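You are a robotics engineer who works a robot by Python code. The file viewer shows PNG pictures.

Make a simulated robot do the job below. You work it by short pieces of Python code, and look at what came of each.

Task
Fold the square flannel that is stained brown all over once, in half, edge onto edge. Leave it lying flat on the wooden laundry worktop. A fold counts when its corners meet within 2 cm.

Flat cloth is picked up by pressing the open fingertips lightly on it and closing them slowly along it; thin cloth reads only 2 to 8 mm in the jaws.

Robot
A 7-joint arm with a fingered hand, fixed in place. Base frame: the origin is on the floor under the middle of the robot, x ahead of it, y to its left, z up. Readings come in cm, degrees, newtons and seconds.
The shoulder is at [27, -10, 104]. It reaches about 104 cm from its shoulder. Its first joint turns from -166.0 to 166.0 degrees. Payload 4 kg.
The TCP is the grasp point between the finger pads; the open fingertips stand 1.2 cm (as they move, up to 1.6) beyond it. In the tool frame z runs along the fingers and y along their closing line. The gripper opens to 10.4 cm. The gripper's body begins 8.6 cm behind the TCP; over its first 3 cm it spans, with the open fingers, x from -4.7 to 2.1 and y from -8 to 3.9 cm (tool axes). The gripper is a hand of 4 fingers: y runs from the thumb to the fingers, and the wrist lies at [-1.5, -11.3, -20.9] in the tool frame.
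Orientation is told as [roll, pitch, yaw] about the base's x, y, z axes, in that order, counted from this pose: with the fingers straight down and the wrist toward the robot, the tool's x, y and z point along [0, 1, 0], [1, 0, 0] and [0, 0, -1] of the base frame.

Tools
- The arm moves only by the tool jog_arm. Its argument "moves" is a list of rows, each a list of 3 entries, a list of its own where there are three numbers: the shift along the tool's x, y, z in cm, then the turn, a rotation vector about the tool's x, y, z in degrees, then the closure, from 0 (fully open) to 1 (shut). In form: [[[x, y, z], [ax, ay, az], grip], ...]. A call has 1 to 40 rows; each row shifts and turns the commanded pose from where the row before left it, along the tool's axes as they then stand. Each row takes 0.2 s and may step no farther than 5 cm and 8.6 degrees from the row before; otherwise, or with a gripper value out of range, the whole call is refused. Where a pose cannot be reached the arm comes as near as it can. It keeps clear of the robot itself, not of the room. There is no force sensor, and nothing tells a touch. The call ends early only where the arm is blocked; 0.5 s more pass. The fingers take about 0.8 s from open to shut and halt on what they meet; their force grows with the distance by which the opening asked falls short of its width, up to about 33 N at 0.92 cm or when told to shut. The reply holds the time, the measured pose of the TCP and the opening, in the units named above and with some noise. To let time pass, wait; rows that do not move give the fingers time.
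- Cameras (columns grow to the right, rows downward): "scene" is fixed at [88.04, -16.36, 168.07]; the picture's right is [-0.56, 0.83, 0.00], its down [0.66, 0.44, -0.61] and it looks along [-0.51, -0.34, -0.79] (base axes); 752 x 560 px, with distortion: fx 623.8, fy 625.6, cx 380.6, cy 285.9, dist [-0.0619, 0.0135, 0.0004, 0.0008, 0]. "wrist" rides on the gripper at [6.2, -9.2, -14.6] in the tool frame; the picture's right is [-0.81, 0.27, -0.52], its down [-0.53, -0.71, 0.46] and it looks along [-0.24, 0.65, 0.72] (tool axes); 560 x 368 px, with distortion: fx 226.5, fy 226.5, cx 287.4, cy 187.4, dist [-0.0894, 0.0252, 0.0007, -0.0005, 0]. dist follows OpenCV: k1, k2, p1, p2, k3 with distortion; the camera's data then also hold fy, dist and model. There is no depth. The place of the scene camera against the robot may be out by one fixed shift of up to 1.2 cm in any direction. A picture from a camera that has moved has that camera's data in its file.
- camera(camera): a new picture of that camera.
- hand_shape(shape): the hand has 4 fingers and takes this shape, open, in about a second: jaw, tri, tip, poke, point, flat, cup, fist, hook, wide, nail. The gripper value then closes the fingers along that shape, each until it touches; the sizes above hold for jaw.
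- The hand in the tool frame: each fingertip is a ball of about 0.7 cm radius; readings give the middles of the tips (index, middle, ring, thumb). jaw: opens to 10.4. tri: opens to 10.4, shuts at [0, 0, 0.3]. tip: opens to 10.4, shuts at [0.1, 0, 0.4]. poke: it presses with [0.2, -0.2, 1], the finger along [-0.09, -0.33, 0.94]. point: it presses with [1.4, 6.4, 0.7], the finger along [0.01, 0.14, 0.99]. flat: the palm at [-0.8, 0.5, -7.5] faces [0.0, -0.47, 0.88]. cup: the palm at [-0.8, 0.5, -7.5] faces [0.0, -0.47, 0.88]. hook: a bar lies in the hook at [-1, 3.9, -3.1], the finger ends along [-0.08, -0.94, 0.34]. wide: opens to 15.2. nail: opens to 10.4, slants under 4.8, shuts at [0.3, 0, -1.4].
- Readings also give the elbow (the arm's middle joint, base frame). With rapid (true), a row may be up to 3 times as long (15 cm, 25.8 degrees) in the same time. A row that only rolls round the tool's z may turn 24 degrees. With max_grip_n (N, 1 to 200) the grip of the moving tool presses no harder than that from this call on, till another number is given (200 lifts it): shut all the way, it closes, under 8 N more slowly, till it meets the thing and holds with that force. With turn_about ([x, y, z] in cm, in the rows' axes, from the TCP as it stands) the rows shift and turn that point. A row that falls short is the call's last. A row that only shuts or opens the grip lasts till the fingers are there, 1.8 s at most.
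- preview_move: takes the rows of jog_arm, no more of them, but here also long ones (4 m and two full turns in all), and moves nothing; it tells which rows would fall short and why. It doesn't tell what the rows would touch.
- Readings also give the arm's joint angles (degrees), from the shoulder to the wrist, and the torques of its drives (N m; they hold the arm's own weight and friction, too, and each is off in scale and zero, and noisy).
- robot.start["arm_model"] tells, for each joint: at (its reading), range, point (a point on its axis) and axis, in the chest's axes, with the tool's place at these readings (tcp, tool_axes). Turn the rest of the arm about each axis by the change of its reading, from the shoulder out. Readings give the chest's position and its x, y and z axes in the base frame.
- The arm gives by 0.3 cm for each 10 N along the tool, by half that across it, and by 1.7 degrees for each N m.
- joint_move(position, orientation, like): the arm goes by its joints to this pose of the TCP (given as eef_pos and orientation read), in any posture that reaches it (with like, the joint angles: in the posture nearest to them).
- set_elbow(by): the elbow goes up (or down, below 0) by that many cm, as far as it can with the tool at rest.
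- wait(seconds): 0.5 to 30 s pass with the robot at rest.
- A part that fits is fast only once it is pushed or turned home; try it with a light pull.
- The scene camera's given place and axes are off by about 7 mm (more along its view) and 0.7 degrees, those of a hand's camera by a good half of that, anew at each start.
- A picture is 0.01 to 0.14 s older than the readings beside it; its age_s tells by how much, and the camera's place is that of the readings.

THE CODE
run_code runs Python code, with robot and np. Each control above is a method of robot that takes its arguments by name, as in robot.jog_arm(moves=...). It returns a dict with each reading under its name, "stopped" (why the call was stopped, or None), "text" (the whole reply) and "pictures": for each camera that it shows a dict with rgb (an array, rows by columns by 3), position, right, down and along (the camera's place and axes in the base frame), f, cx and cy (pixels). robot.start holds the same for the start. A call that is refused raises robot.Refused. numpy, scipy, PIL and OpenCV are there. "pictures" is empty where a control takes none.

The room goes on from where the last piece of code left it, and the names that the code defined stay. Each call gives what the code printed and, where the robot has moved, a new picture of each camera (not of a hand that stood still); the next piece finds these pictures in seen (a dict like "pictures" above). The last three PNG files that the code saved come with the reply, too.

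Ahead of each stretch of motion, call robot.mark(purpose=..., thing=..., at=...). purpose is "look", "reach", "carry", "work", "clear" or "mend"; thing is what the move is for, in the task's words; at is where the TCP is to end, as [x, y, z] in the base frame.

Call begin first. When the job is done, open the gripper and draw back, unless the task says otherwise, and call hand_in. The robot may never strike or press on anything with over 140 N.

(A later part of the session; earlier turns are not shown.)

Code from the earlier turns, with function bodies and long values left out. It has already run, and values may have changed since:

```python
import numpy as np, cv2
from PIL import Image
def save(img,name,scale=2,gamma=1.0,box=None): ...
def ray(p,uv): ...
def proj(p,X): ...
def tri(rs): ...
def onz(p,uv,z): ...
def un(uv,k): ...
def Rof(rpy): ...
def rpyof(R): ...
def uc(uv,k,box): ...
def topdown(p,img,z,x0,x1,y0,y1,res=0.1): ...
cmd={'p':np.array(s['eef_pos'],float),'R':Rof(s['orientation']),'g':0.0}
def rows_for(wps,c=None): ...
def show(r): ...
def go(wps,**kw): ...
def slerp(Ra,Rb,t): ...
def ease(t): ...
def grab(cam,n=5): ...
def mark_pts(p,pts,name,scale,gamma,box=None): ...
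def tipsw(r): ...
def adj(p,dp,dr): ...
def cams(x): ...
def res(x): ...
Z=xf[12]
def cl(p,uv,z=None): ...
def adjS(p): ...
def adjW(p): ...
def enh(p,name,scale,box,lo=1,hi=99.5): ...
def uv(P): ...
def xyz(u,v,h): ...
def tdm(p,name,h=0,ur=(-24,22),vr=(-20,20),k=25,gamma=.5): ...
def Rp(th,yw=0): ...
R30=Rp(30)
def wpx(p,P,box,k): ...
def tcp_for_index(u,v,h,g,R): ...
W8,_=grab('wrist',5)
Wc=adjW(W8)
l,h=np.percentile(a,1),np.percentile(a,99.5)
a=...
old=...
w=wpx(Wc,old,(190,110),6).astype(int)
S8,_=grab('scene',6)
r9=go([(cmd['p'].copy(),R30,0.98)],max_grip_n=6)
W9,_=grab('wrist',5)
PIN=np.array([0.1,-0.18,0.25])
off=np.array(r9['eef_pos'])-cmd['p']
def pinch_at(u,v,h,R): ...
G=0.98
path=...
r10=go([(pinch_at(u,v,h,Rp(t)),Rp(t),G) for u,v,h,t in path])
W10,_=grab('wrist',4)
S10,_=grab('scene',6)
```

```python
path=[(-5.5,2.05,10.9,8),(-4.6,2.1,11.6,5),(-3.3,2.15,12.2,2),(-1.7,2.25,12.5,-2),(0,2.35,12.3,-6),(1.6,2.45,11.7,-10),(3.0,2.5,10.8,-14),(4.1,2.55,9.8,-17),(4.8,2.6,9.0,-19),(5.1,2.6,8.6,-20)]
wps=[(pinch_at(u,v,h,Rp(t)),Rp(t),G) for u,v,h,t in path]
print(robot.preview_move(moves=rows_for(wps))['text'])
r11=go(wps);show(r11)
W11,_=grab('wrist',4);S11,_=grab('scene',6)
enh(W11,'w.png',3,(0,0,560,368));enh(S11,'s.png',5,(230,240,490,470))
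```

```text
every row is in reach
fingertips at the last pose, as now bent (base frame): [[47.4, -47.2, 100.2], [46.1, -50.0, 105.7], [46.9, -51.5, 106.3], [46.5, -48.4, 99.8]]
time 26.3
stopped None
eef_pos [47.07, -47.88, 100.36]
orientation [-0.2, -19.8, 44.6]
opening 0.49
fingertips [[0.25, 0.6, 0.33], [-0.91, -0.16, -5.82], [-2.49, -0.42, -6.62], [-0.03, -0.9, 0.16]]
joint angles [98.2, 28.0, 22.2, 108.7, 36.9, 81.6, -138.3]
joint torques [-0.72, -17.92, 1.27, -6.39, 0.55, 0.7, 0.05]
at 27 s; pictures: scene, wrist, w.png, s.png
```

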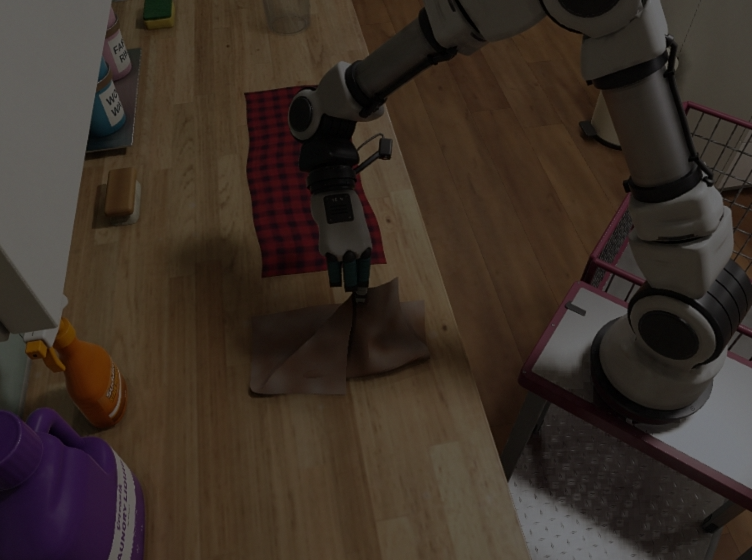

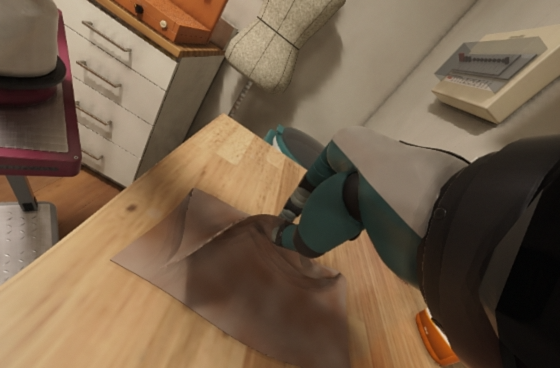

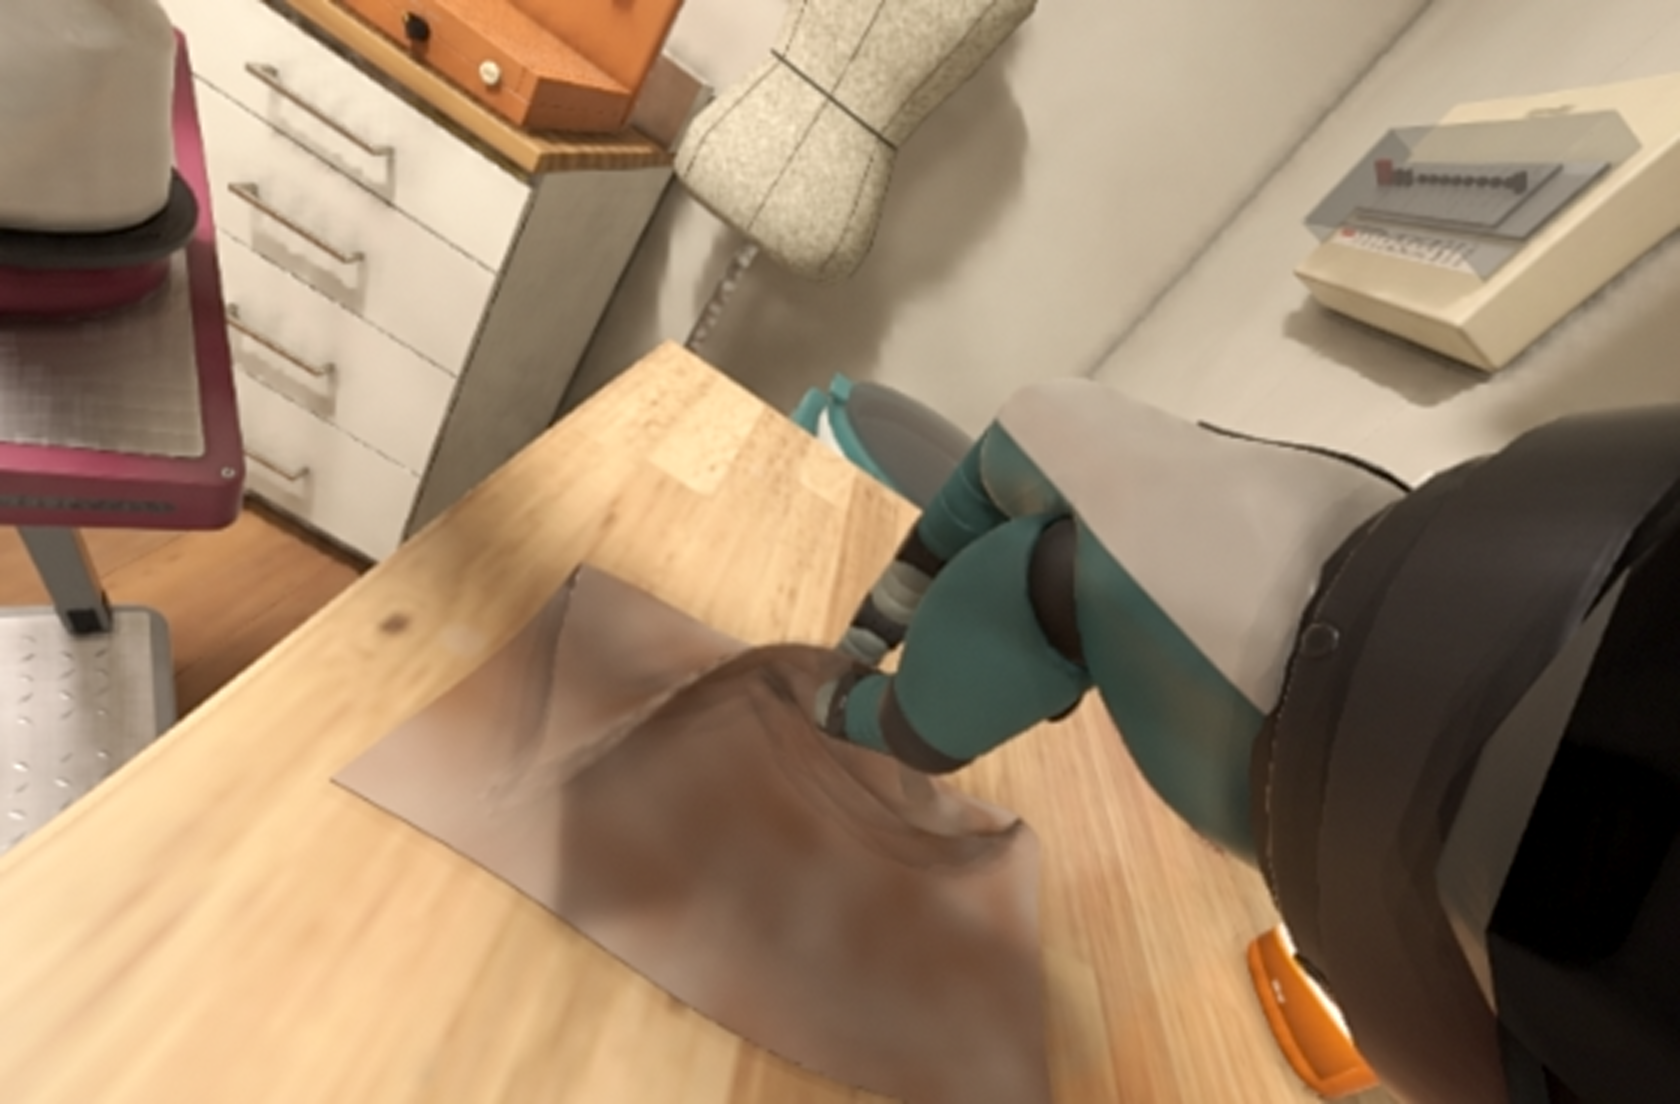

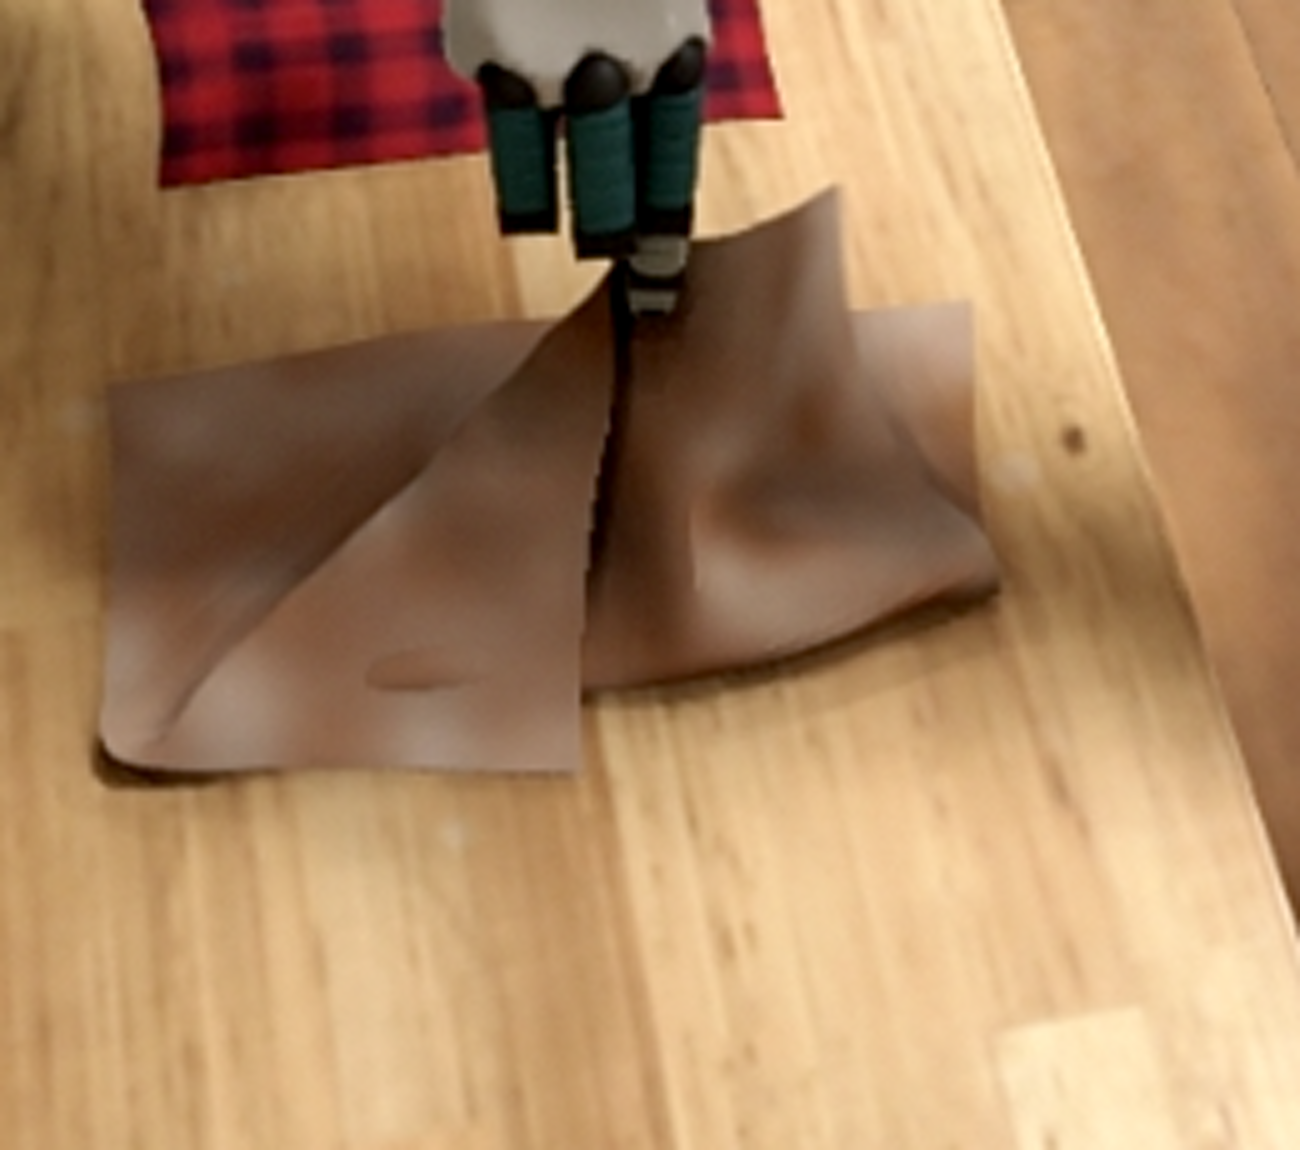

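```python
Sa,Wa=adjS(S11),adjW(W11);b=(230,240)
for n,a,w in [('C',(838,185),(485,800)),('B',(972,302),(331,779)),('foldR',(998,580),(582,563)),('foldL',(102,745),(1030,830))]:
    X,e=tri([ray(Sa,uc(a,5,b)),ray(Wa,un(w,3))]);print(n,uv(X).round(2),np.round(e,2))
for n,a in [('A',(106,385)),('B',(972,302)),('D',(577,772)),('foldmid',(600,695)),('ABmid',(480,322))]:
    print(n,uv(onz(Sa,uc(a,5,b),Z)).round(1),uv(onz(Sa,uc(a,5,b),Z+2)).round(1))
print(uv(np.array(r11['eef_pos'])+Rp(-20)@PIN))
enh(W11,'w.png',6,(100,170,370,368));tdm(Sa,'td.png',ur=(-14,22))
```

```text
C [10.11  8.91  4.98] [0.02 0.02]
B [ 8.64 12.76  0.17] [0.11 0.11]
foldR [-2.01 10.96  1.89] [0.05 0.05]
foldL [ -2.44 -13.49   1.14] [0.51 0.51]
A [ 10.6 -13.2   0. ] [  9.2 -12.9   2. ]
B [ 8.8 12.9  0. ] [ 7.4 12.5  2. ]
D [-4.7 -1.3  0. ] [-5.7 -1.4  2. ]
foldmid [-2.4 -0.3  0. ] [-3.6 -0.4  2. ]
ABmid [10.8 -1.9  0. ] [ 9.4 -1.9  2. ]
[5.01645494 2.55216907 8.80778957]
at 27 s; pictures: w.png, td.png
```

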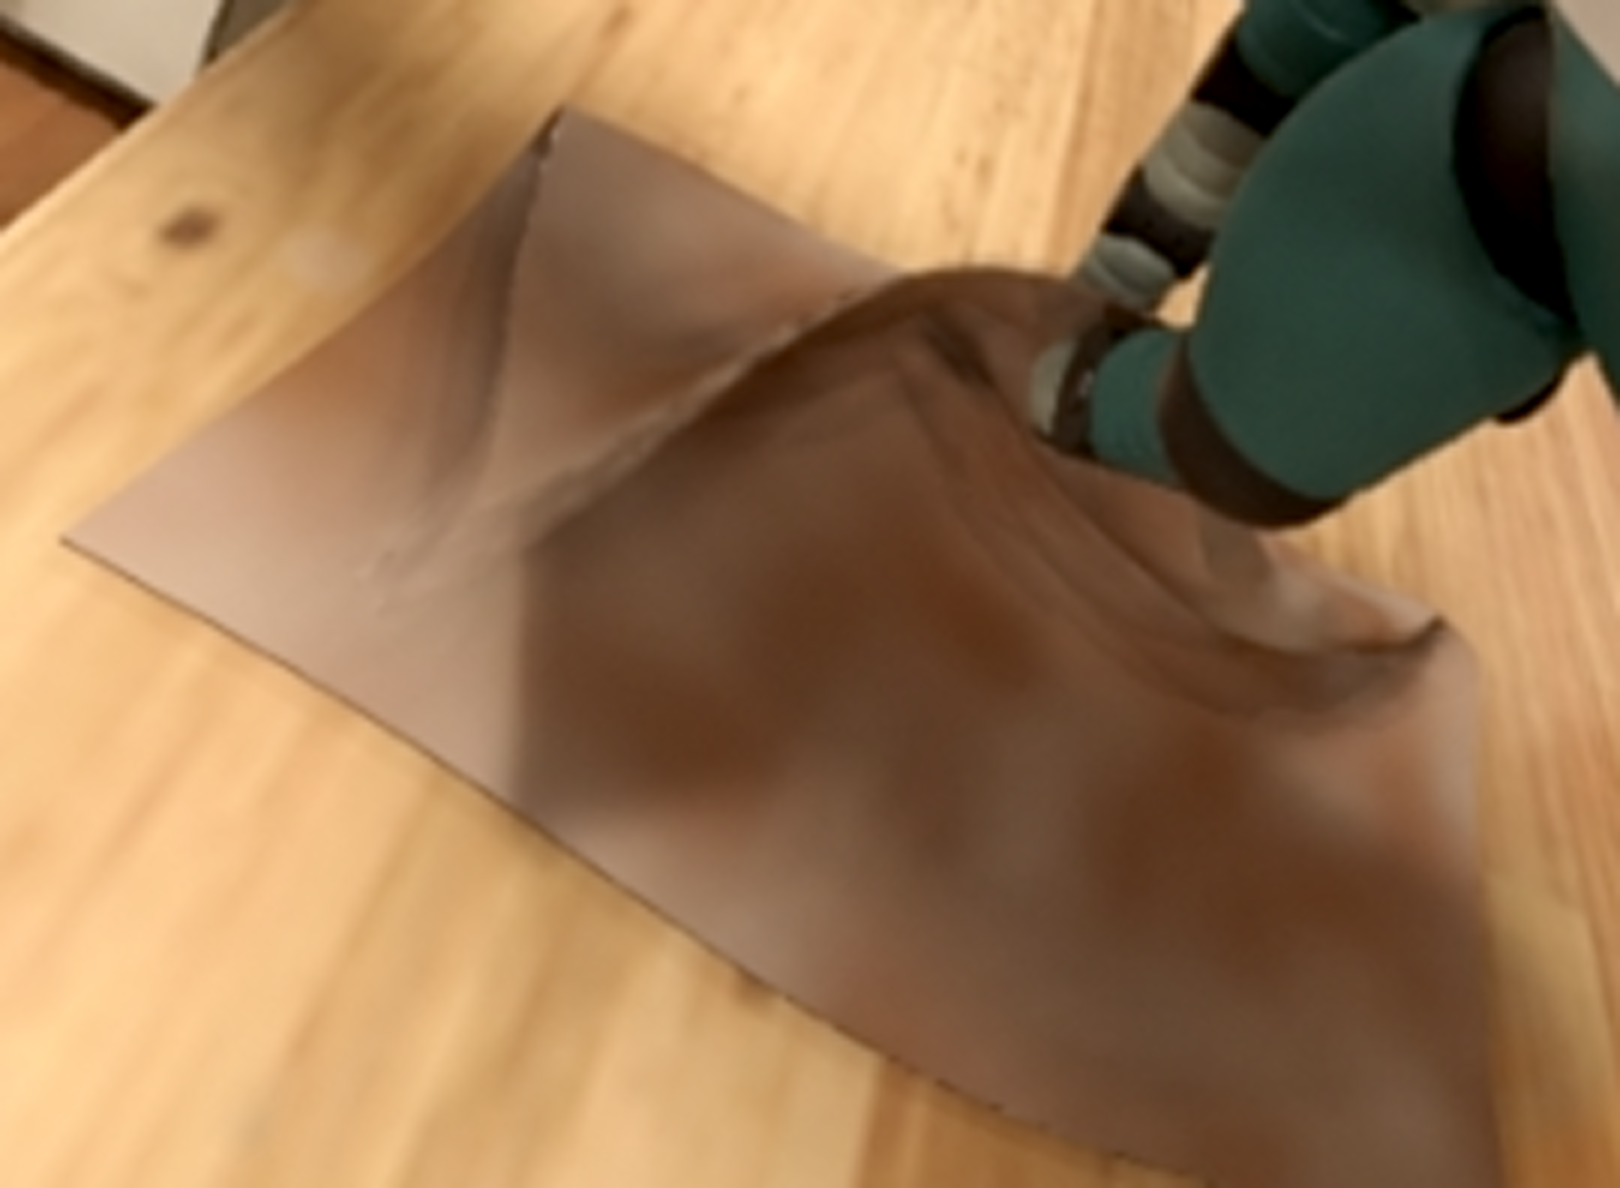

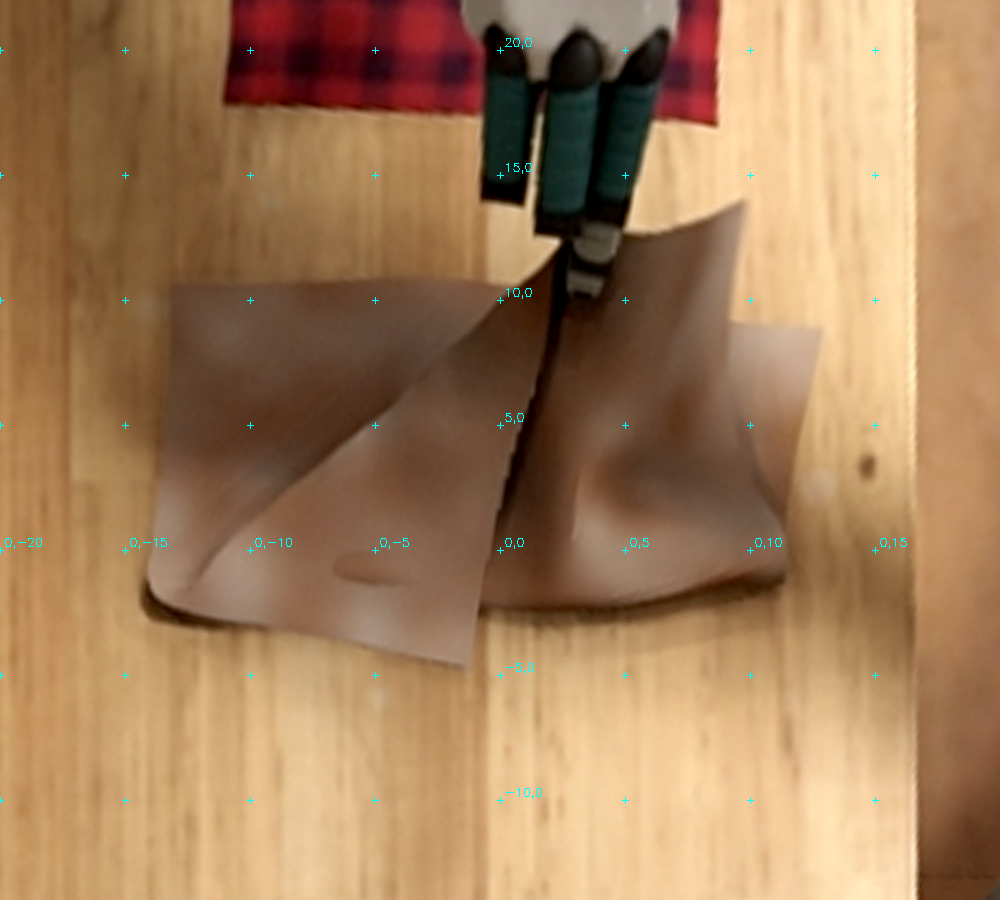

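```python
path=[(5.3,2.65,8.3,-20),(5.8,2.8,7.5,-20),(6.4,2.95,6.5,-20),(6.9,3.1,5.5,-20),(7.2,3.2,4.8,-20),(7.3,3.2,4.4,-20)]
r12=go([(pinch_at(u,v,h,Rp(t)),Rp(t),G) for u,v,h,t in path]);show(r12)
W12,_=grab('wrist',4);S12,_=grab('scene',6)
enh(W12,'w.png',5,(80,130,400,368));tdm(adjS(S12),'td.png',ur=(-12,20),k=30)
```

```text
time 32.0
stopped None
eef_pos [45.07, -48.98, 96.07]
orientation [-0.1, -19.8, 44.6]
opening 0.47
fingertips [[0.25, 0.46, 0.33], [-0.91, -0.16, -5.82], [-2.49, -0.42, -6.62], [0.08, -0.73, 0.23]]
joint angles [99.0, 32.6, 20.6, 108.7, 34.9, 79.1, -141.9]
joint torques [-0.57, -19.78, 1.62, -5.26, 0.53, 0.73, 0.04]
at 32 s; pictures: scene, wrist, w.png, td.png
```

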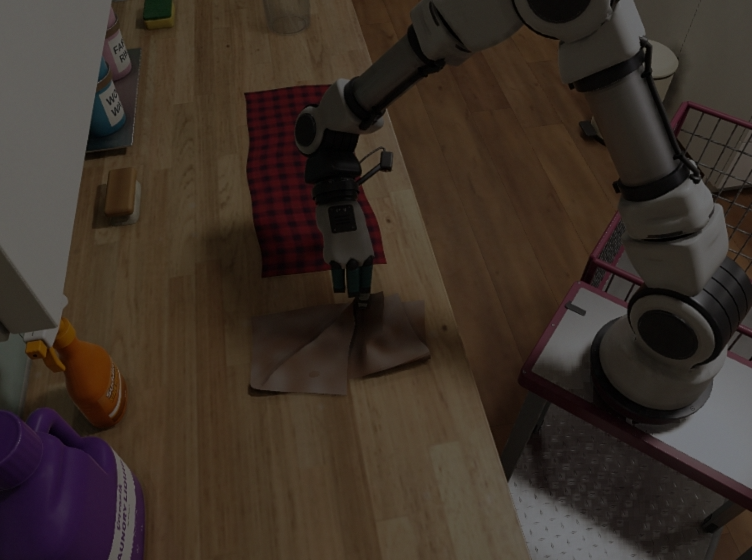

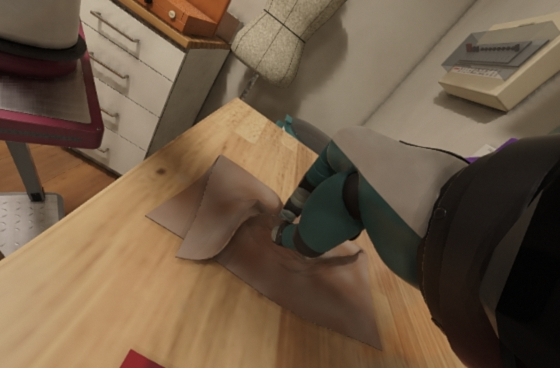

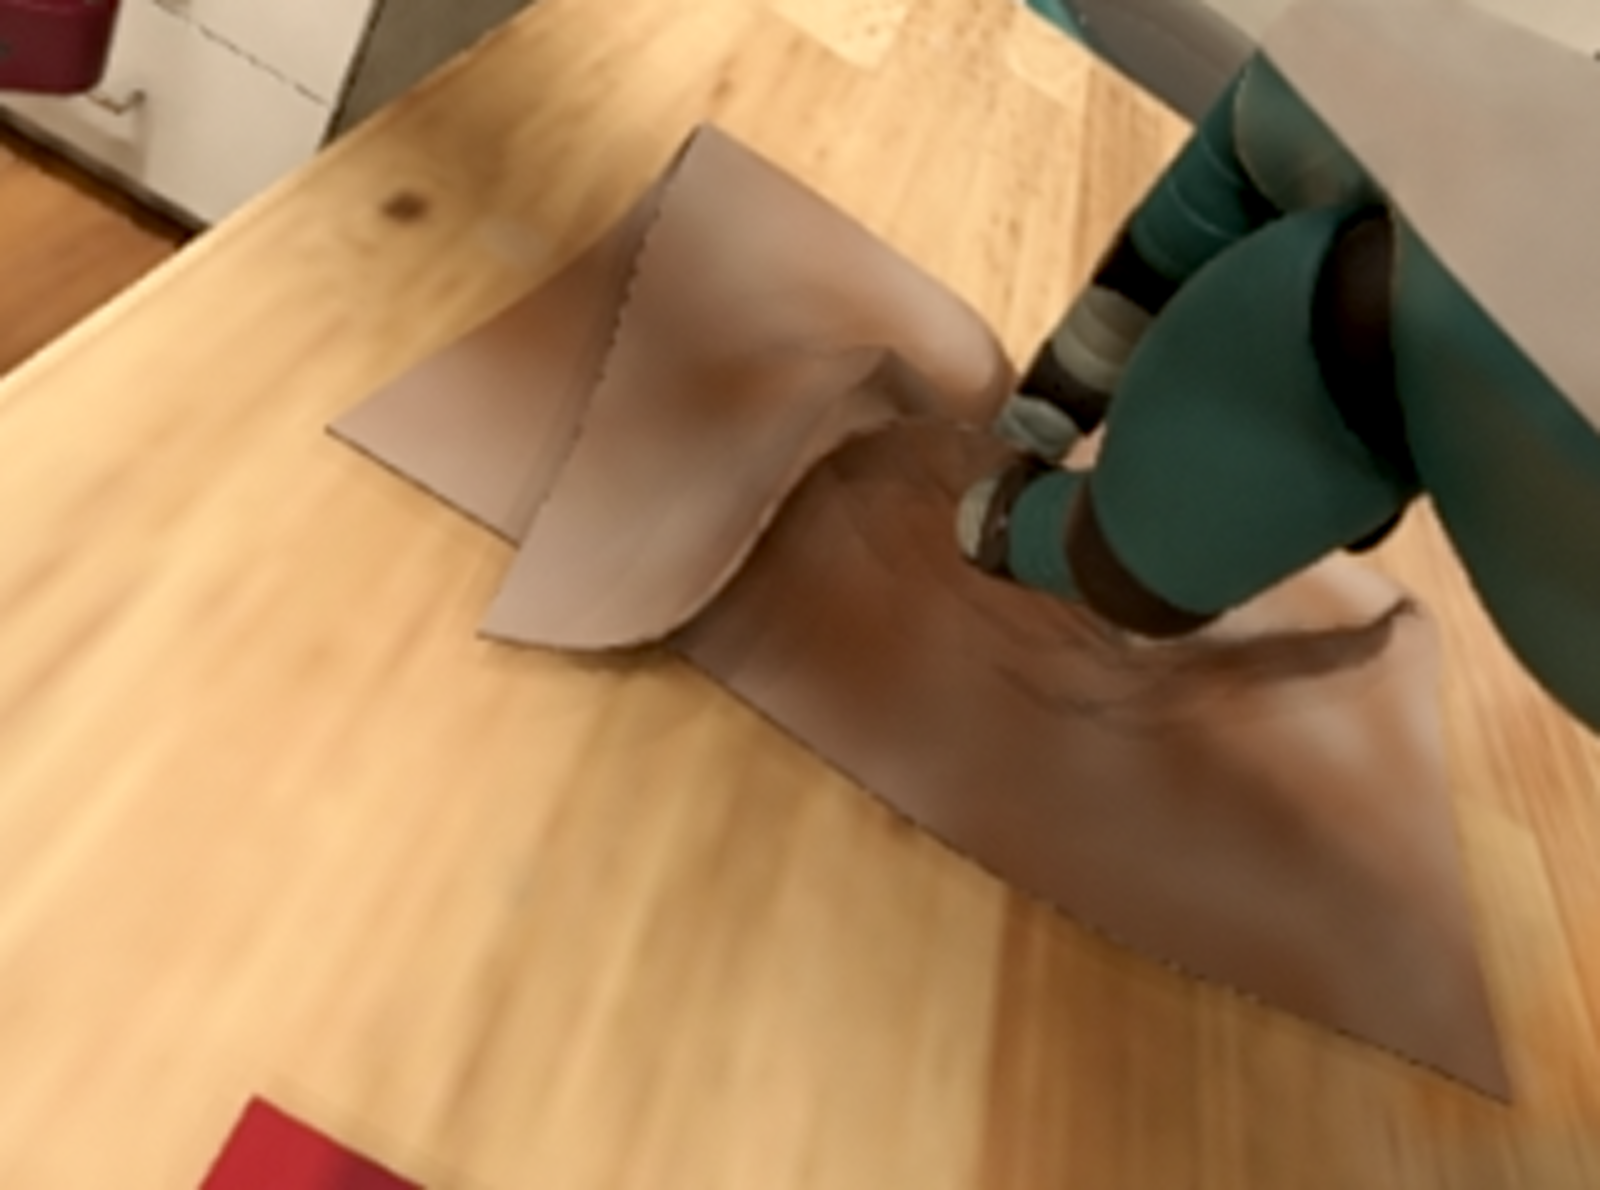

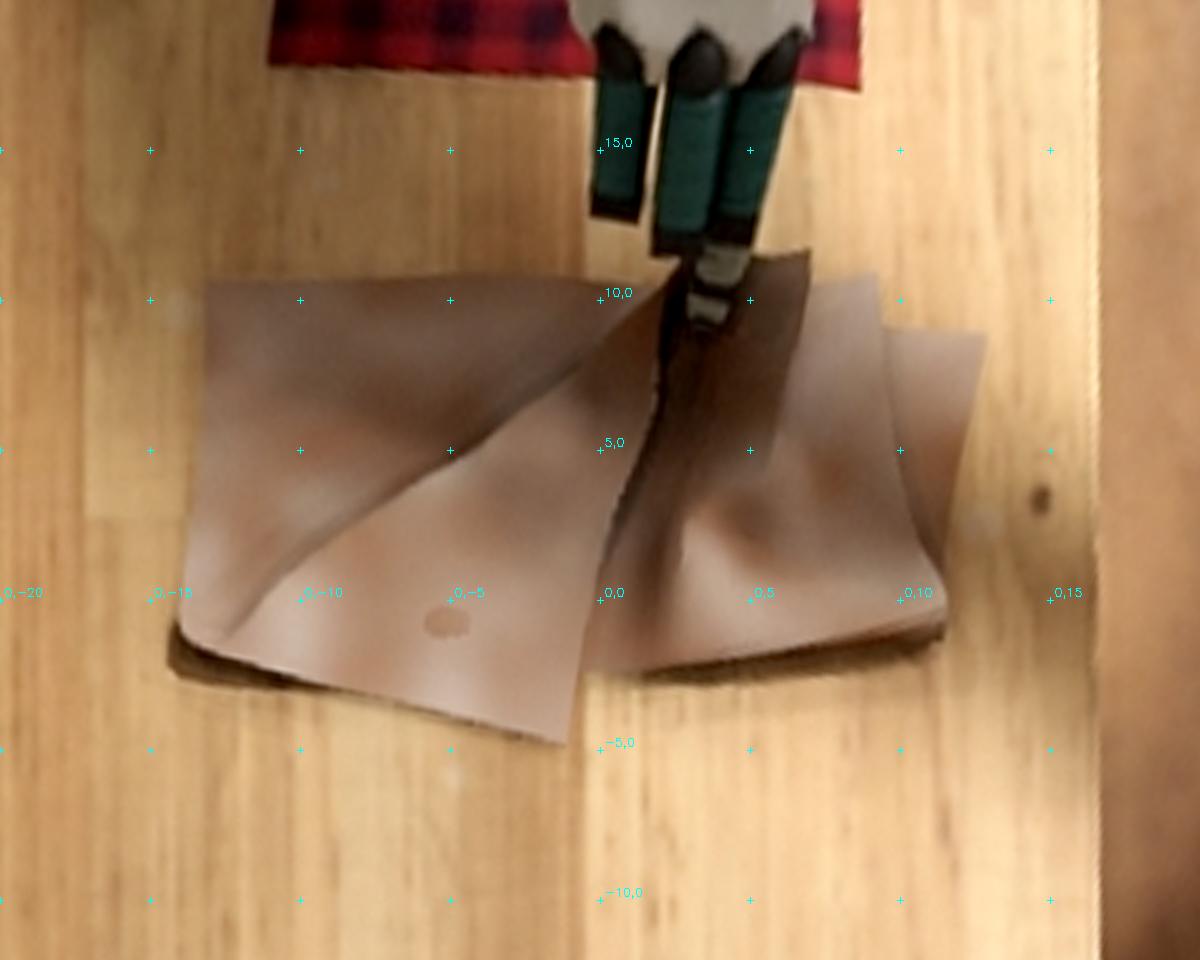

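```python
path=[(7.25,3.2,4.1,-20),(7.1,3.2,3.5,-21),(6.9,3.2,2.8,-22),(6.75,3.3,2.2,-23),(6.65,3.4,1.8,-24),(6.6,3.45,1.6,-24)]
r13=go([(pinch_at(u,v,h,Rp(t)),Rp(t),G) for u,v,h,t in path]);show(r13)
W13,_=grab('wrist',4);S13,_=grab('scene',6)
enh(W13,'w.png',5,(80,130,400,368));tdm(adjS(S13),'td.png',ur=(-12,20),k=30)
```

```text
time 33.8
stopped None
eef_pos [45.34, -48.35, 93.33]
orientation [-0.1, -23.8, 44.8]
opening 0.5
fingertips [[0.25, 0.46, 0.33], [-0.91, -0.16, -5.82], [-2.49, -0.42, -6.62], [-0.02, -0.84, 0.21]]
joint angles [99.7, 36.8, 20.8, 109.5, 35.9, 78.4, -144.9]
joint torques [-0.2, -19.51, 2.07, -4.71, 0.52, 0.76, 0.04]
at 34 s; pictures: scene, wrist, w.png, td.png
```

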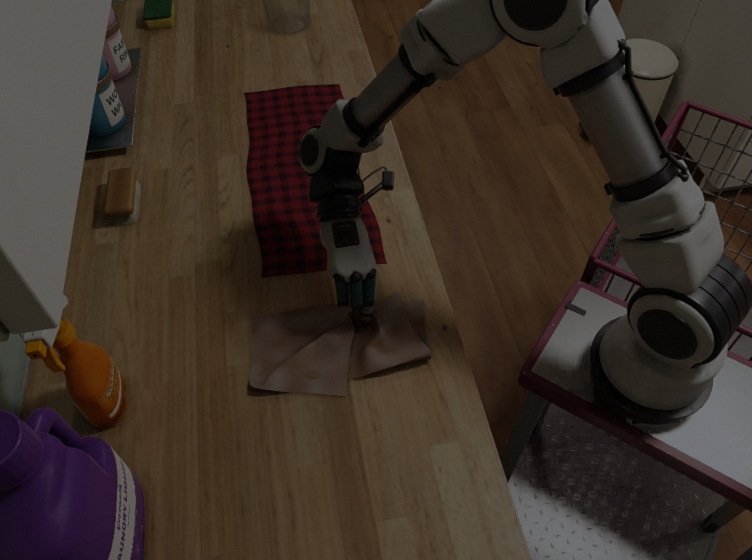

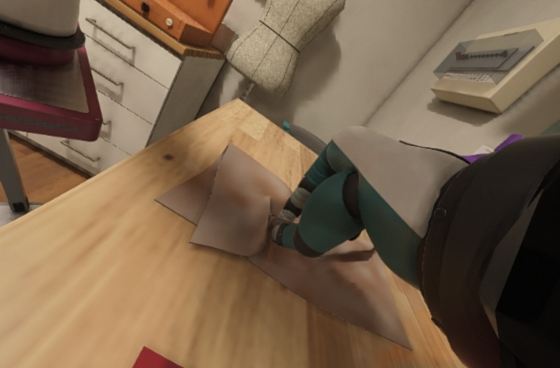

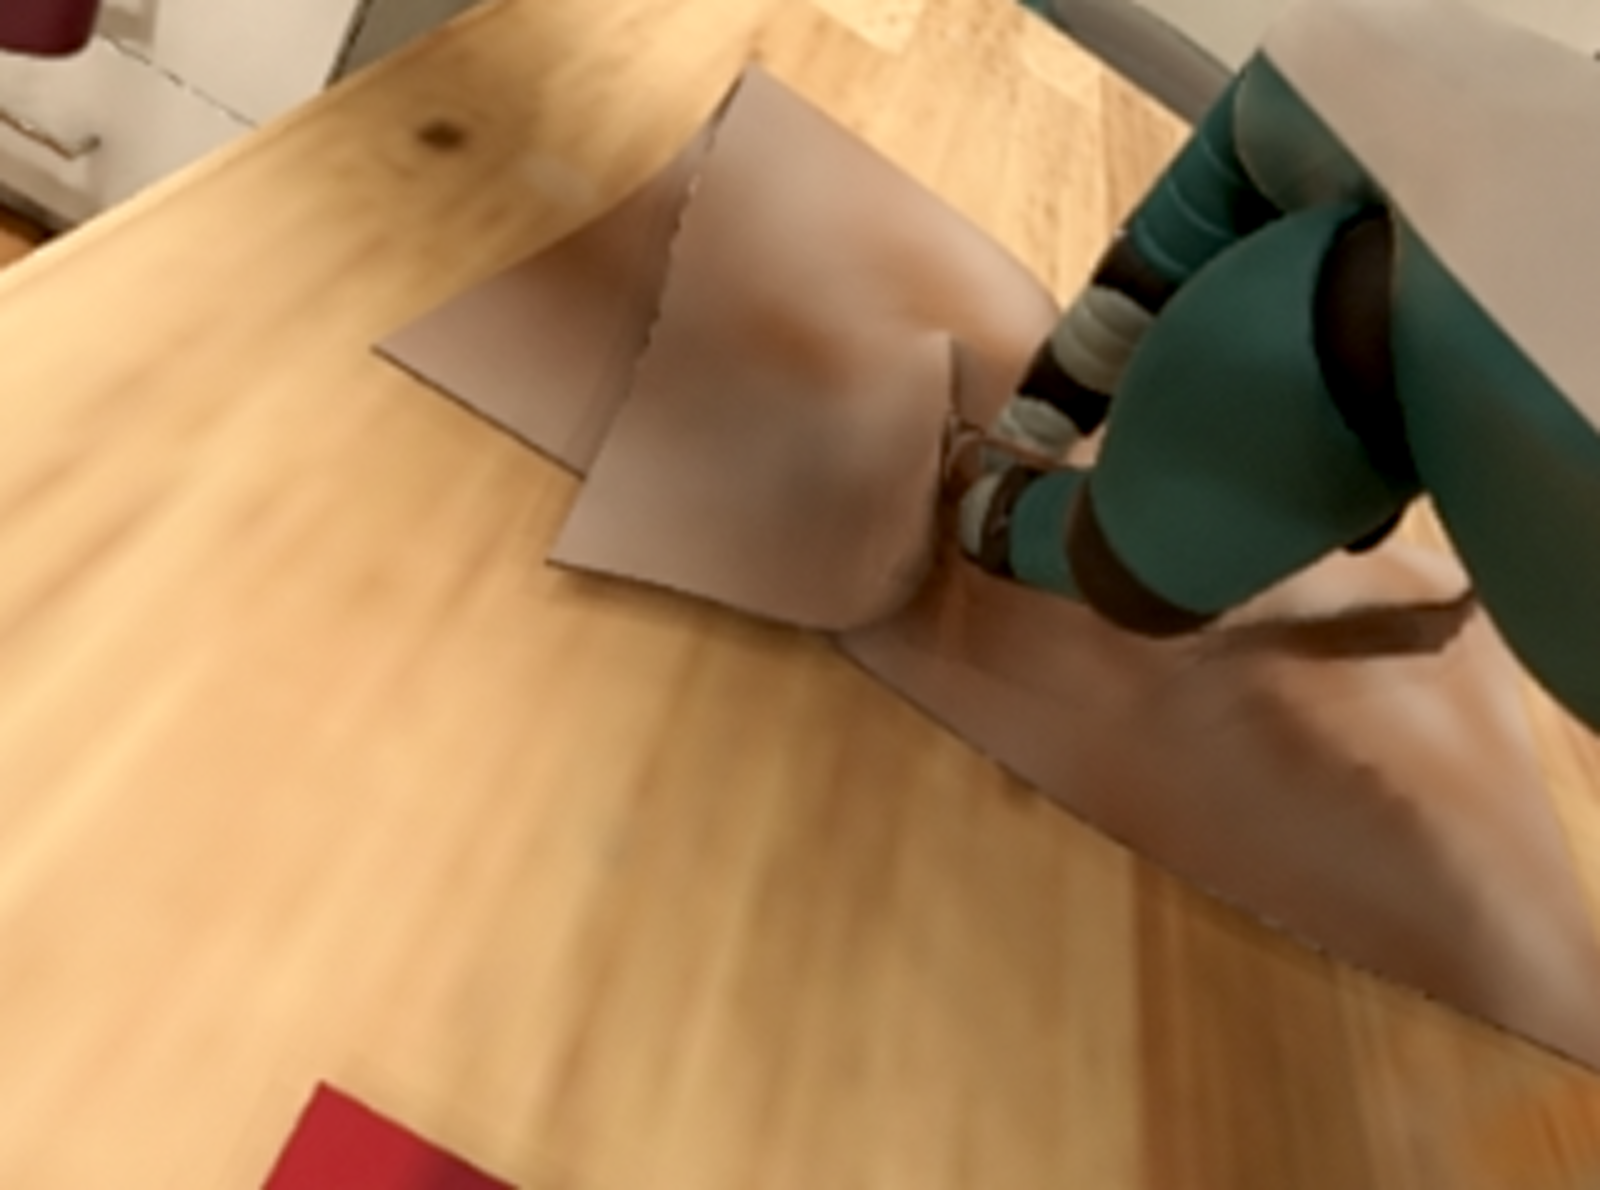

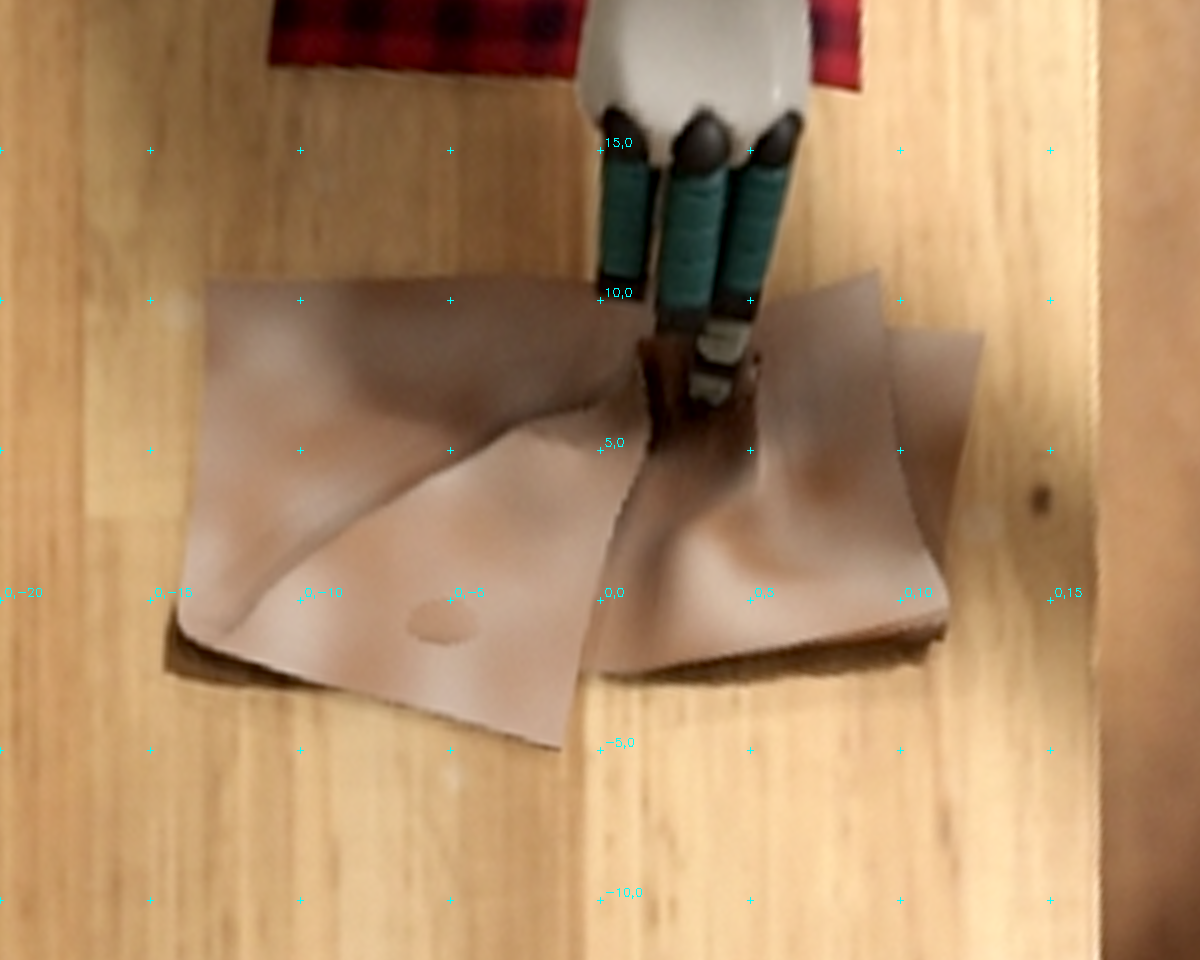

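```python
robot.mark(purpose='clear',thing='brown stained flannel',at=xyz(10.2,2.6,7).tolist())
path=[(6.85,3.45,1.72,-24,.91),(7.4,3.45,1.95,-24,.84),(8.3,3.45,2.3,-23,.79),(9.4,3.4,2.9,-21,.75),(10.3,3.3,3.9,-18,.71),(10.7,3.1,5.2,-14,.67),(10.6,2.8,6.4,-11,.63),(10.3,2.6,7.0,-9,.63)]
r14=go([(pinch_at(u,v,h,Rp(t)),Rp(t),g) for u,v,h,t,g in path]);show(r14)
W14,_=grab('wrist',5);S14,_=grab('scene',8)
enh(W14,'w.png',5,(80,100,400,340));tdm(adjS(S14),'td.png',ur=(-12,20),k=30)
```

```text
time 35.8
stopped None
eef_pos [43.44, -51.49, 98.74]
orientation [0.0, -9.0, 44.7]
opening 3.82
fingertips [[0.0, 2.68, 0.38], [-0.91, -0.38, -4.72], [-2.54, -0.73, -5.58], [0.09, -2.7, 0.32]]
joint angles [96.7, 27.5, 18.5, 105.9, 29.7, 77.6, -137.3]
joint torques [0.14, -18.3, 1.27, -6.54, 0.58, 0.73, 0.03]
at 36 s; pictures: scene, wrist, w.png, td.png
```

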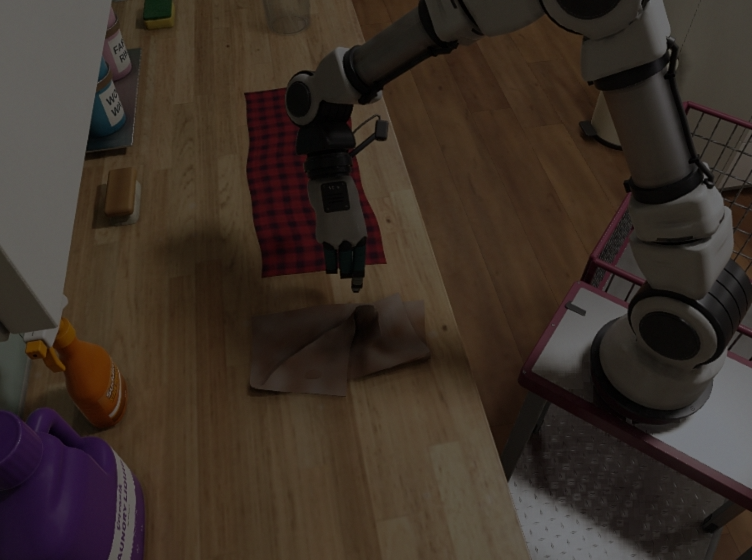

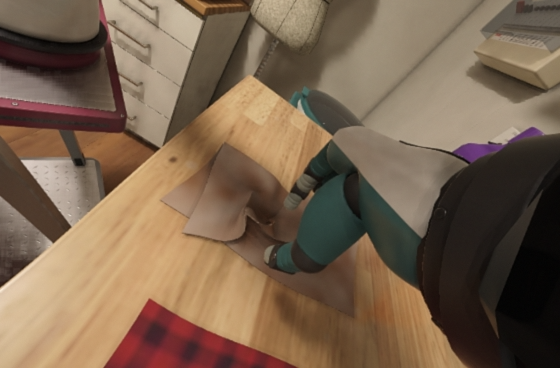

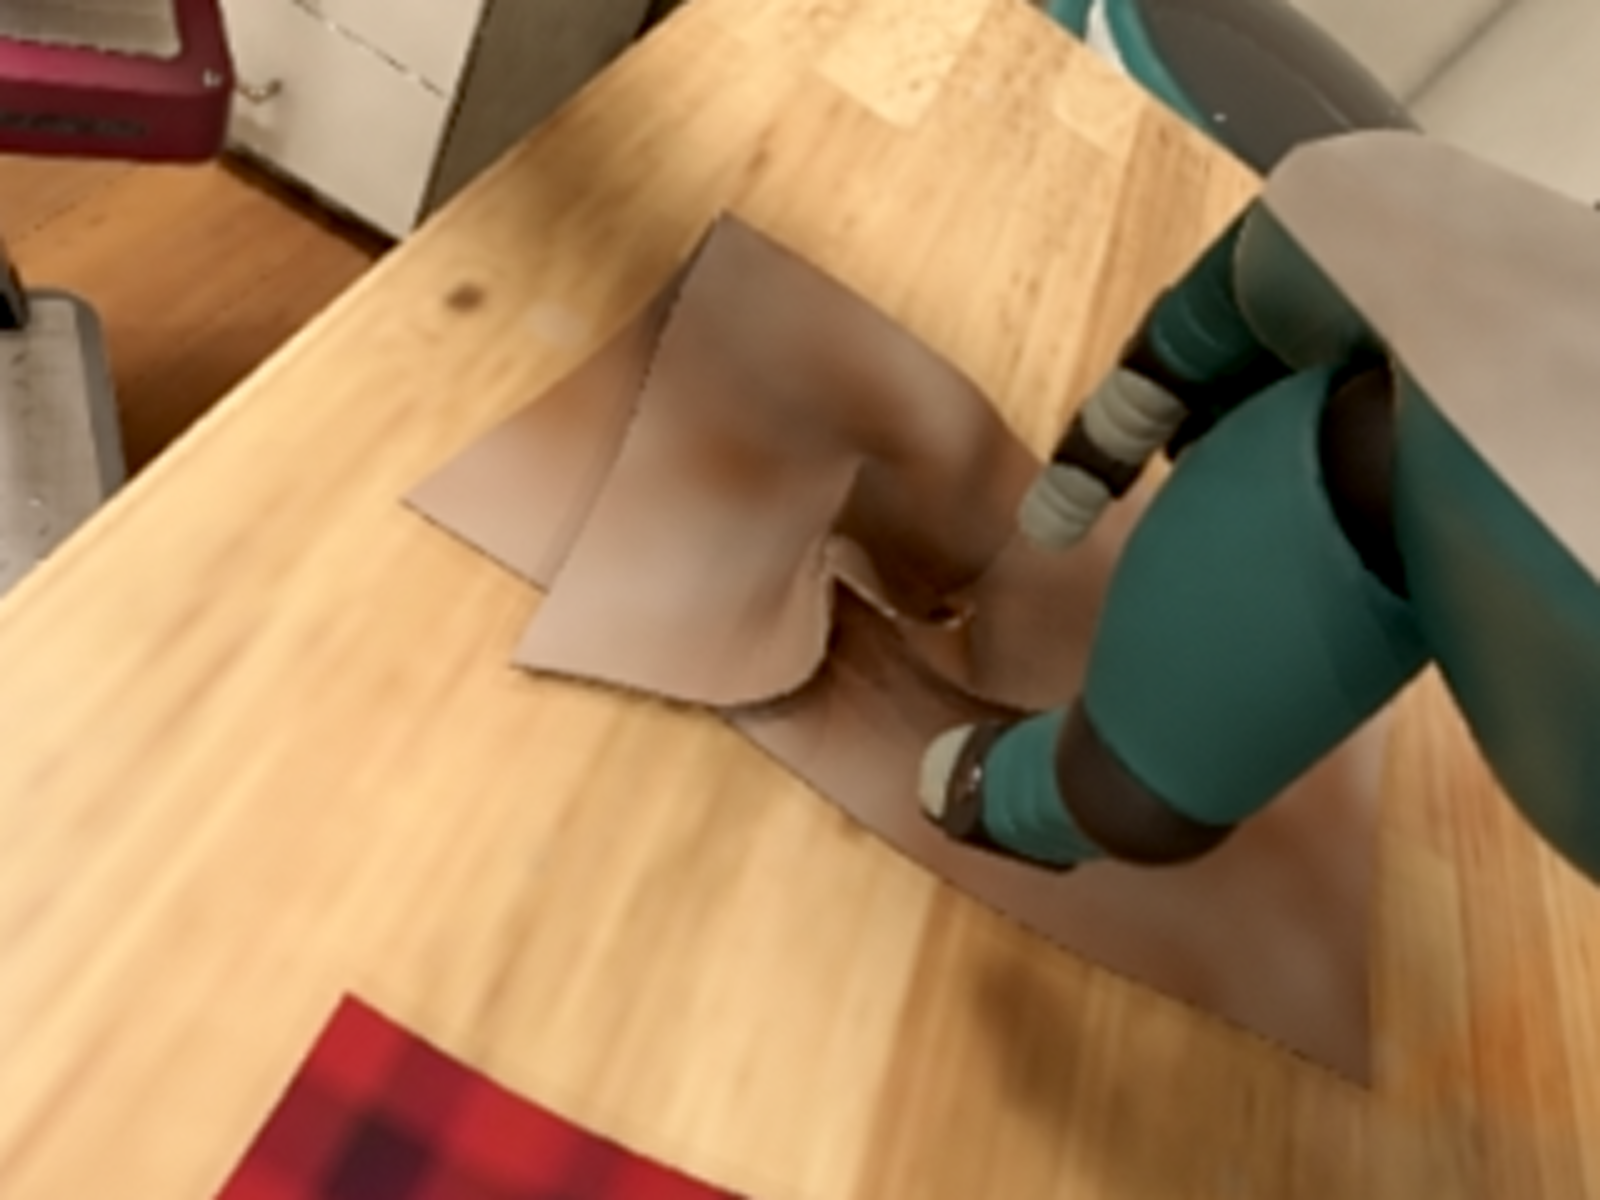

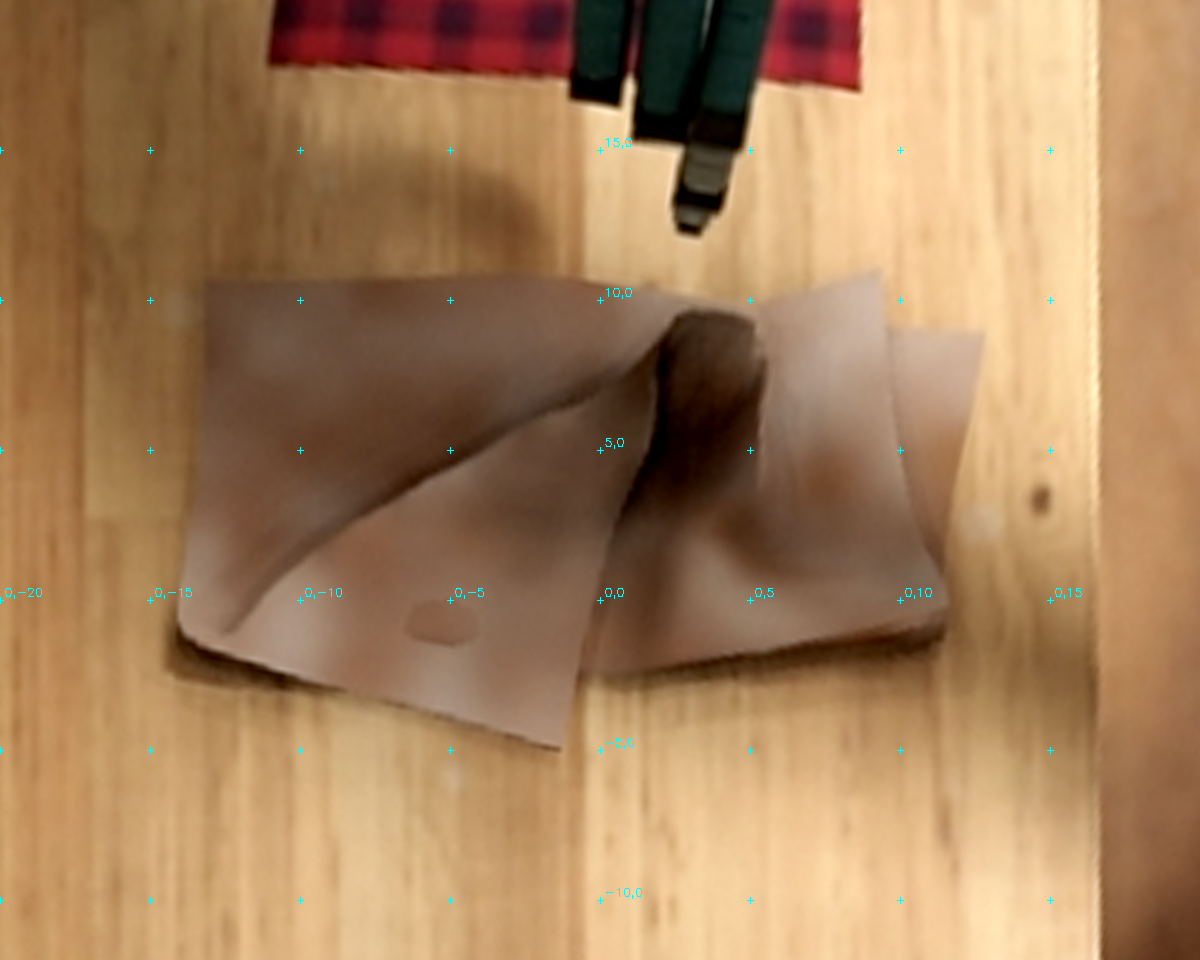

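```python
Sa,Wa=adjS(S14),adjW(W14)
def tdray(p,px,k=30,ur=(-12,20),vr=(-20,20)):
    P=xyz(ur[1]-px[1]/k,vr[0]+px[0]/k,0);o=np.array(p['position']);d=P-o;return o,d/np.linalg.norm(d)
for n,a,w in [('C',(879,270),(510,665)),('B',(984,333),(401,499)),('A',(207,281),(1372,1088)),('foldR',(947,610),(724,212)),('crest',(745,315),(835,570)),('cross',(886,327),(548,592))]:
    X,e=tri([tdray(Sa,a),ray(Wa,uc(w,5,(80,100)))]);print(n,uv(X).round(2),np.round(e,2))
print(wpx(Wa,[xyz(-4.9,-1.4,0)],(80,100),5))
enh(S14,'s.png',7,(240,285,440,405))
```

```text
C [10.8   9.19  0.27] [0.07 0.07]
B [ 8.78 12.69  0.15] [0.08 0.08]
A [ 10.42 -13.02   0.2 ] [0.07 0.07]
foldR [-1.66 11.04  2.25] [0.06 0.06]
crest [7.24 4.62 3.11] [0.16 0.16]
cross [8.98 9.4  0.17] [0.1 0.1]
[[1085.  440.]]
at 36 s; pictures: s.png
```

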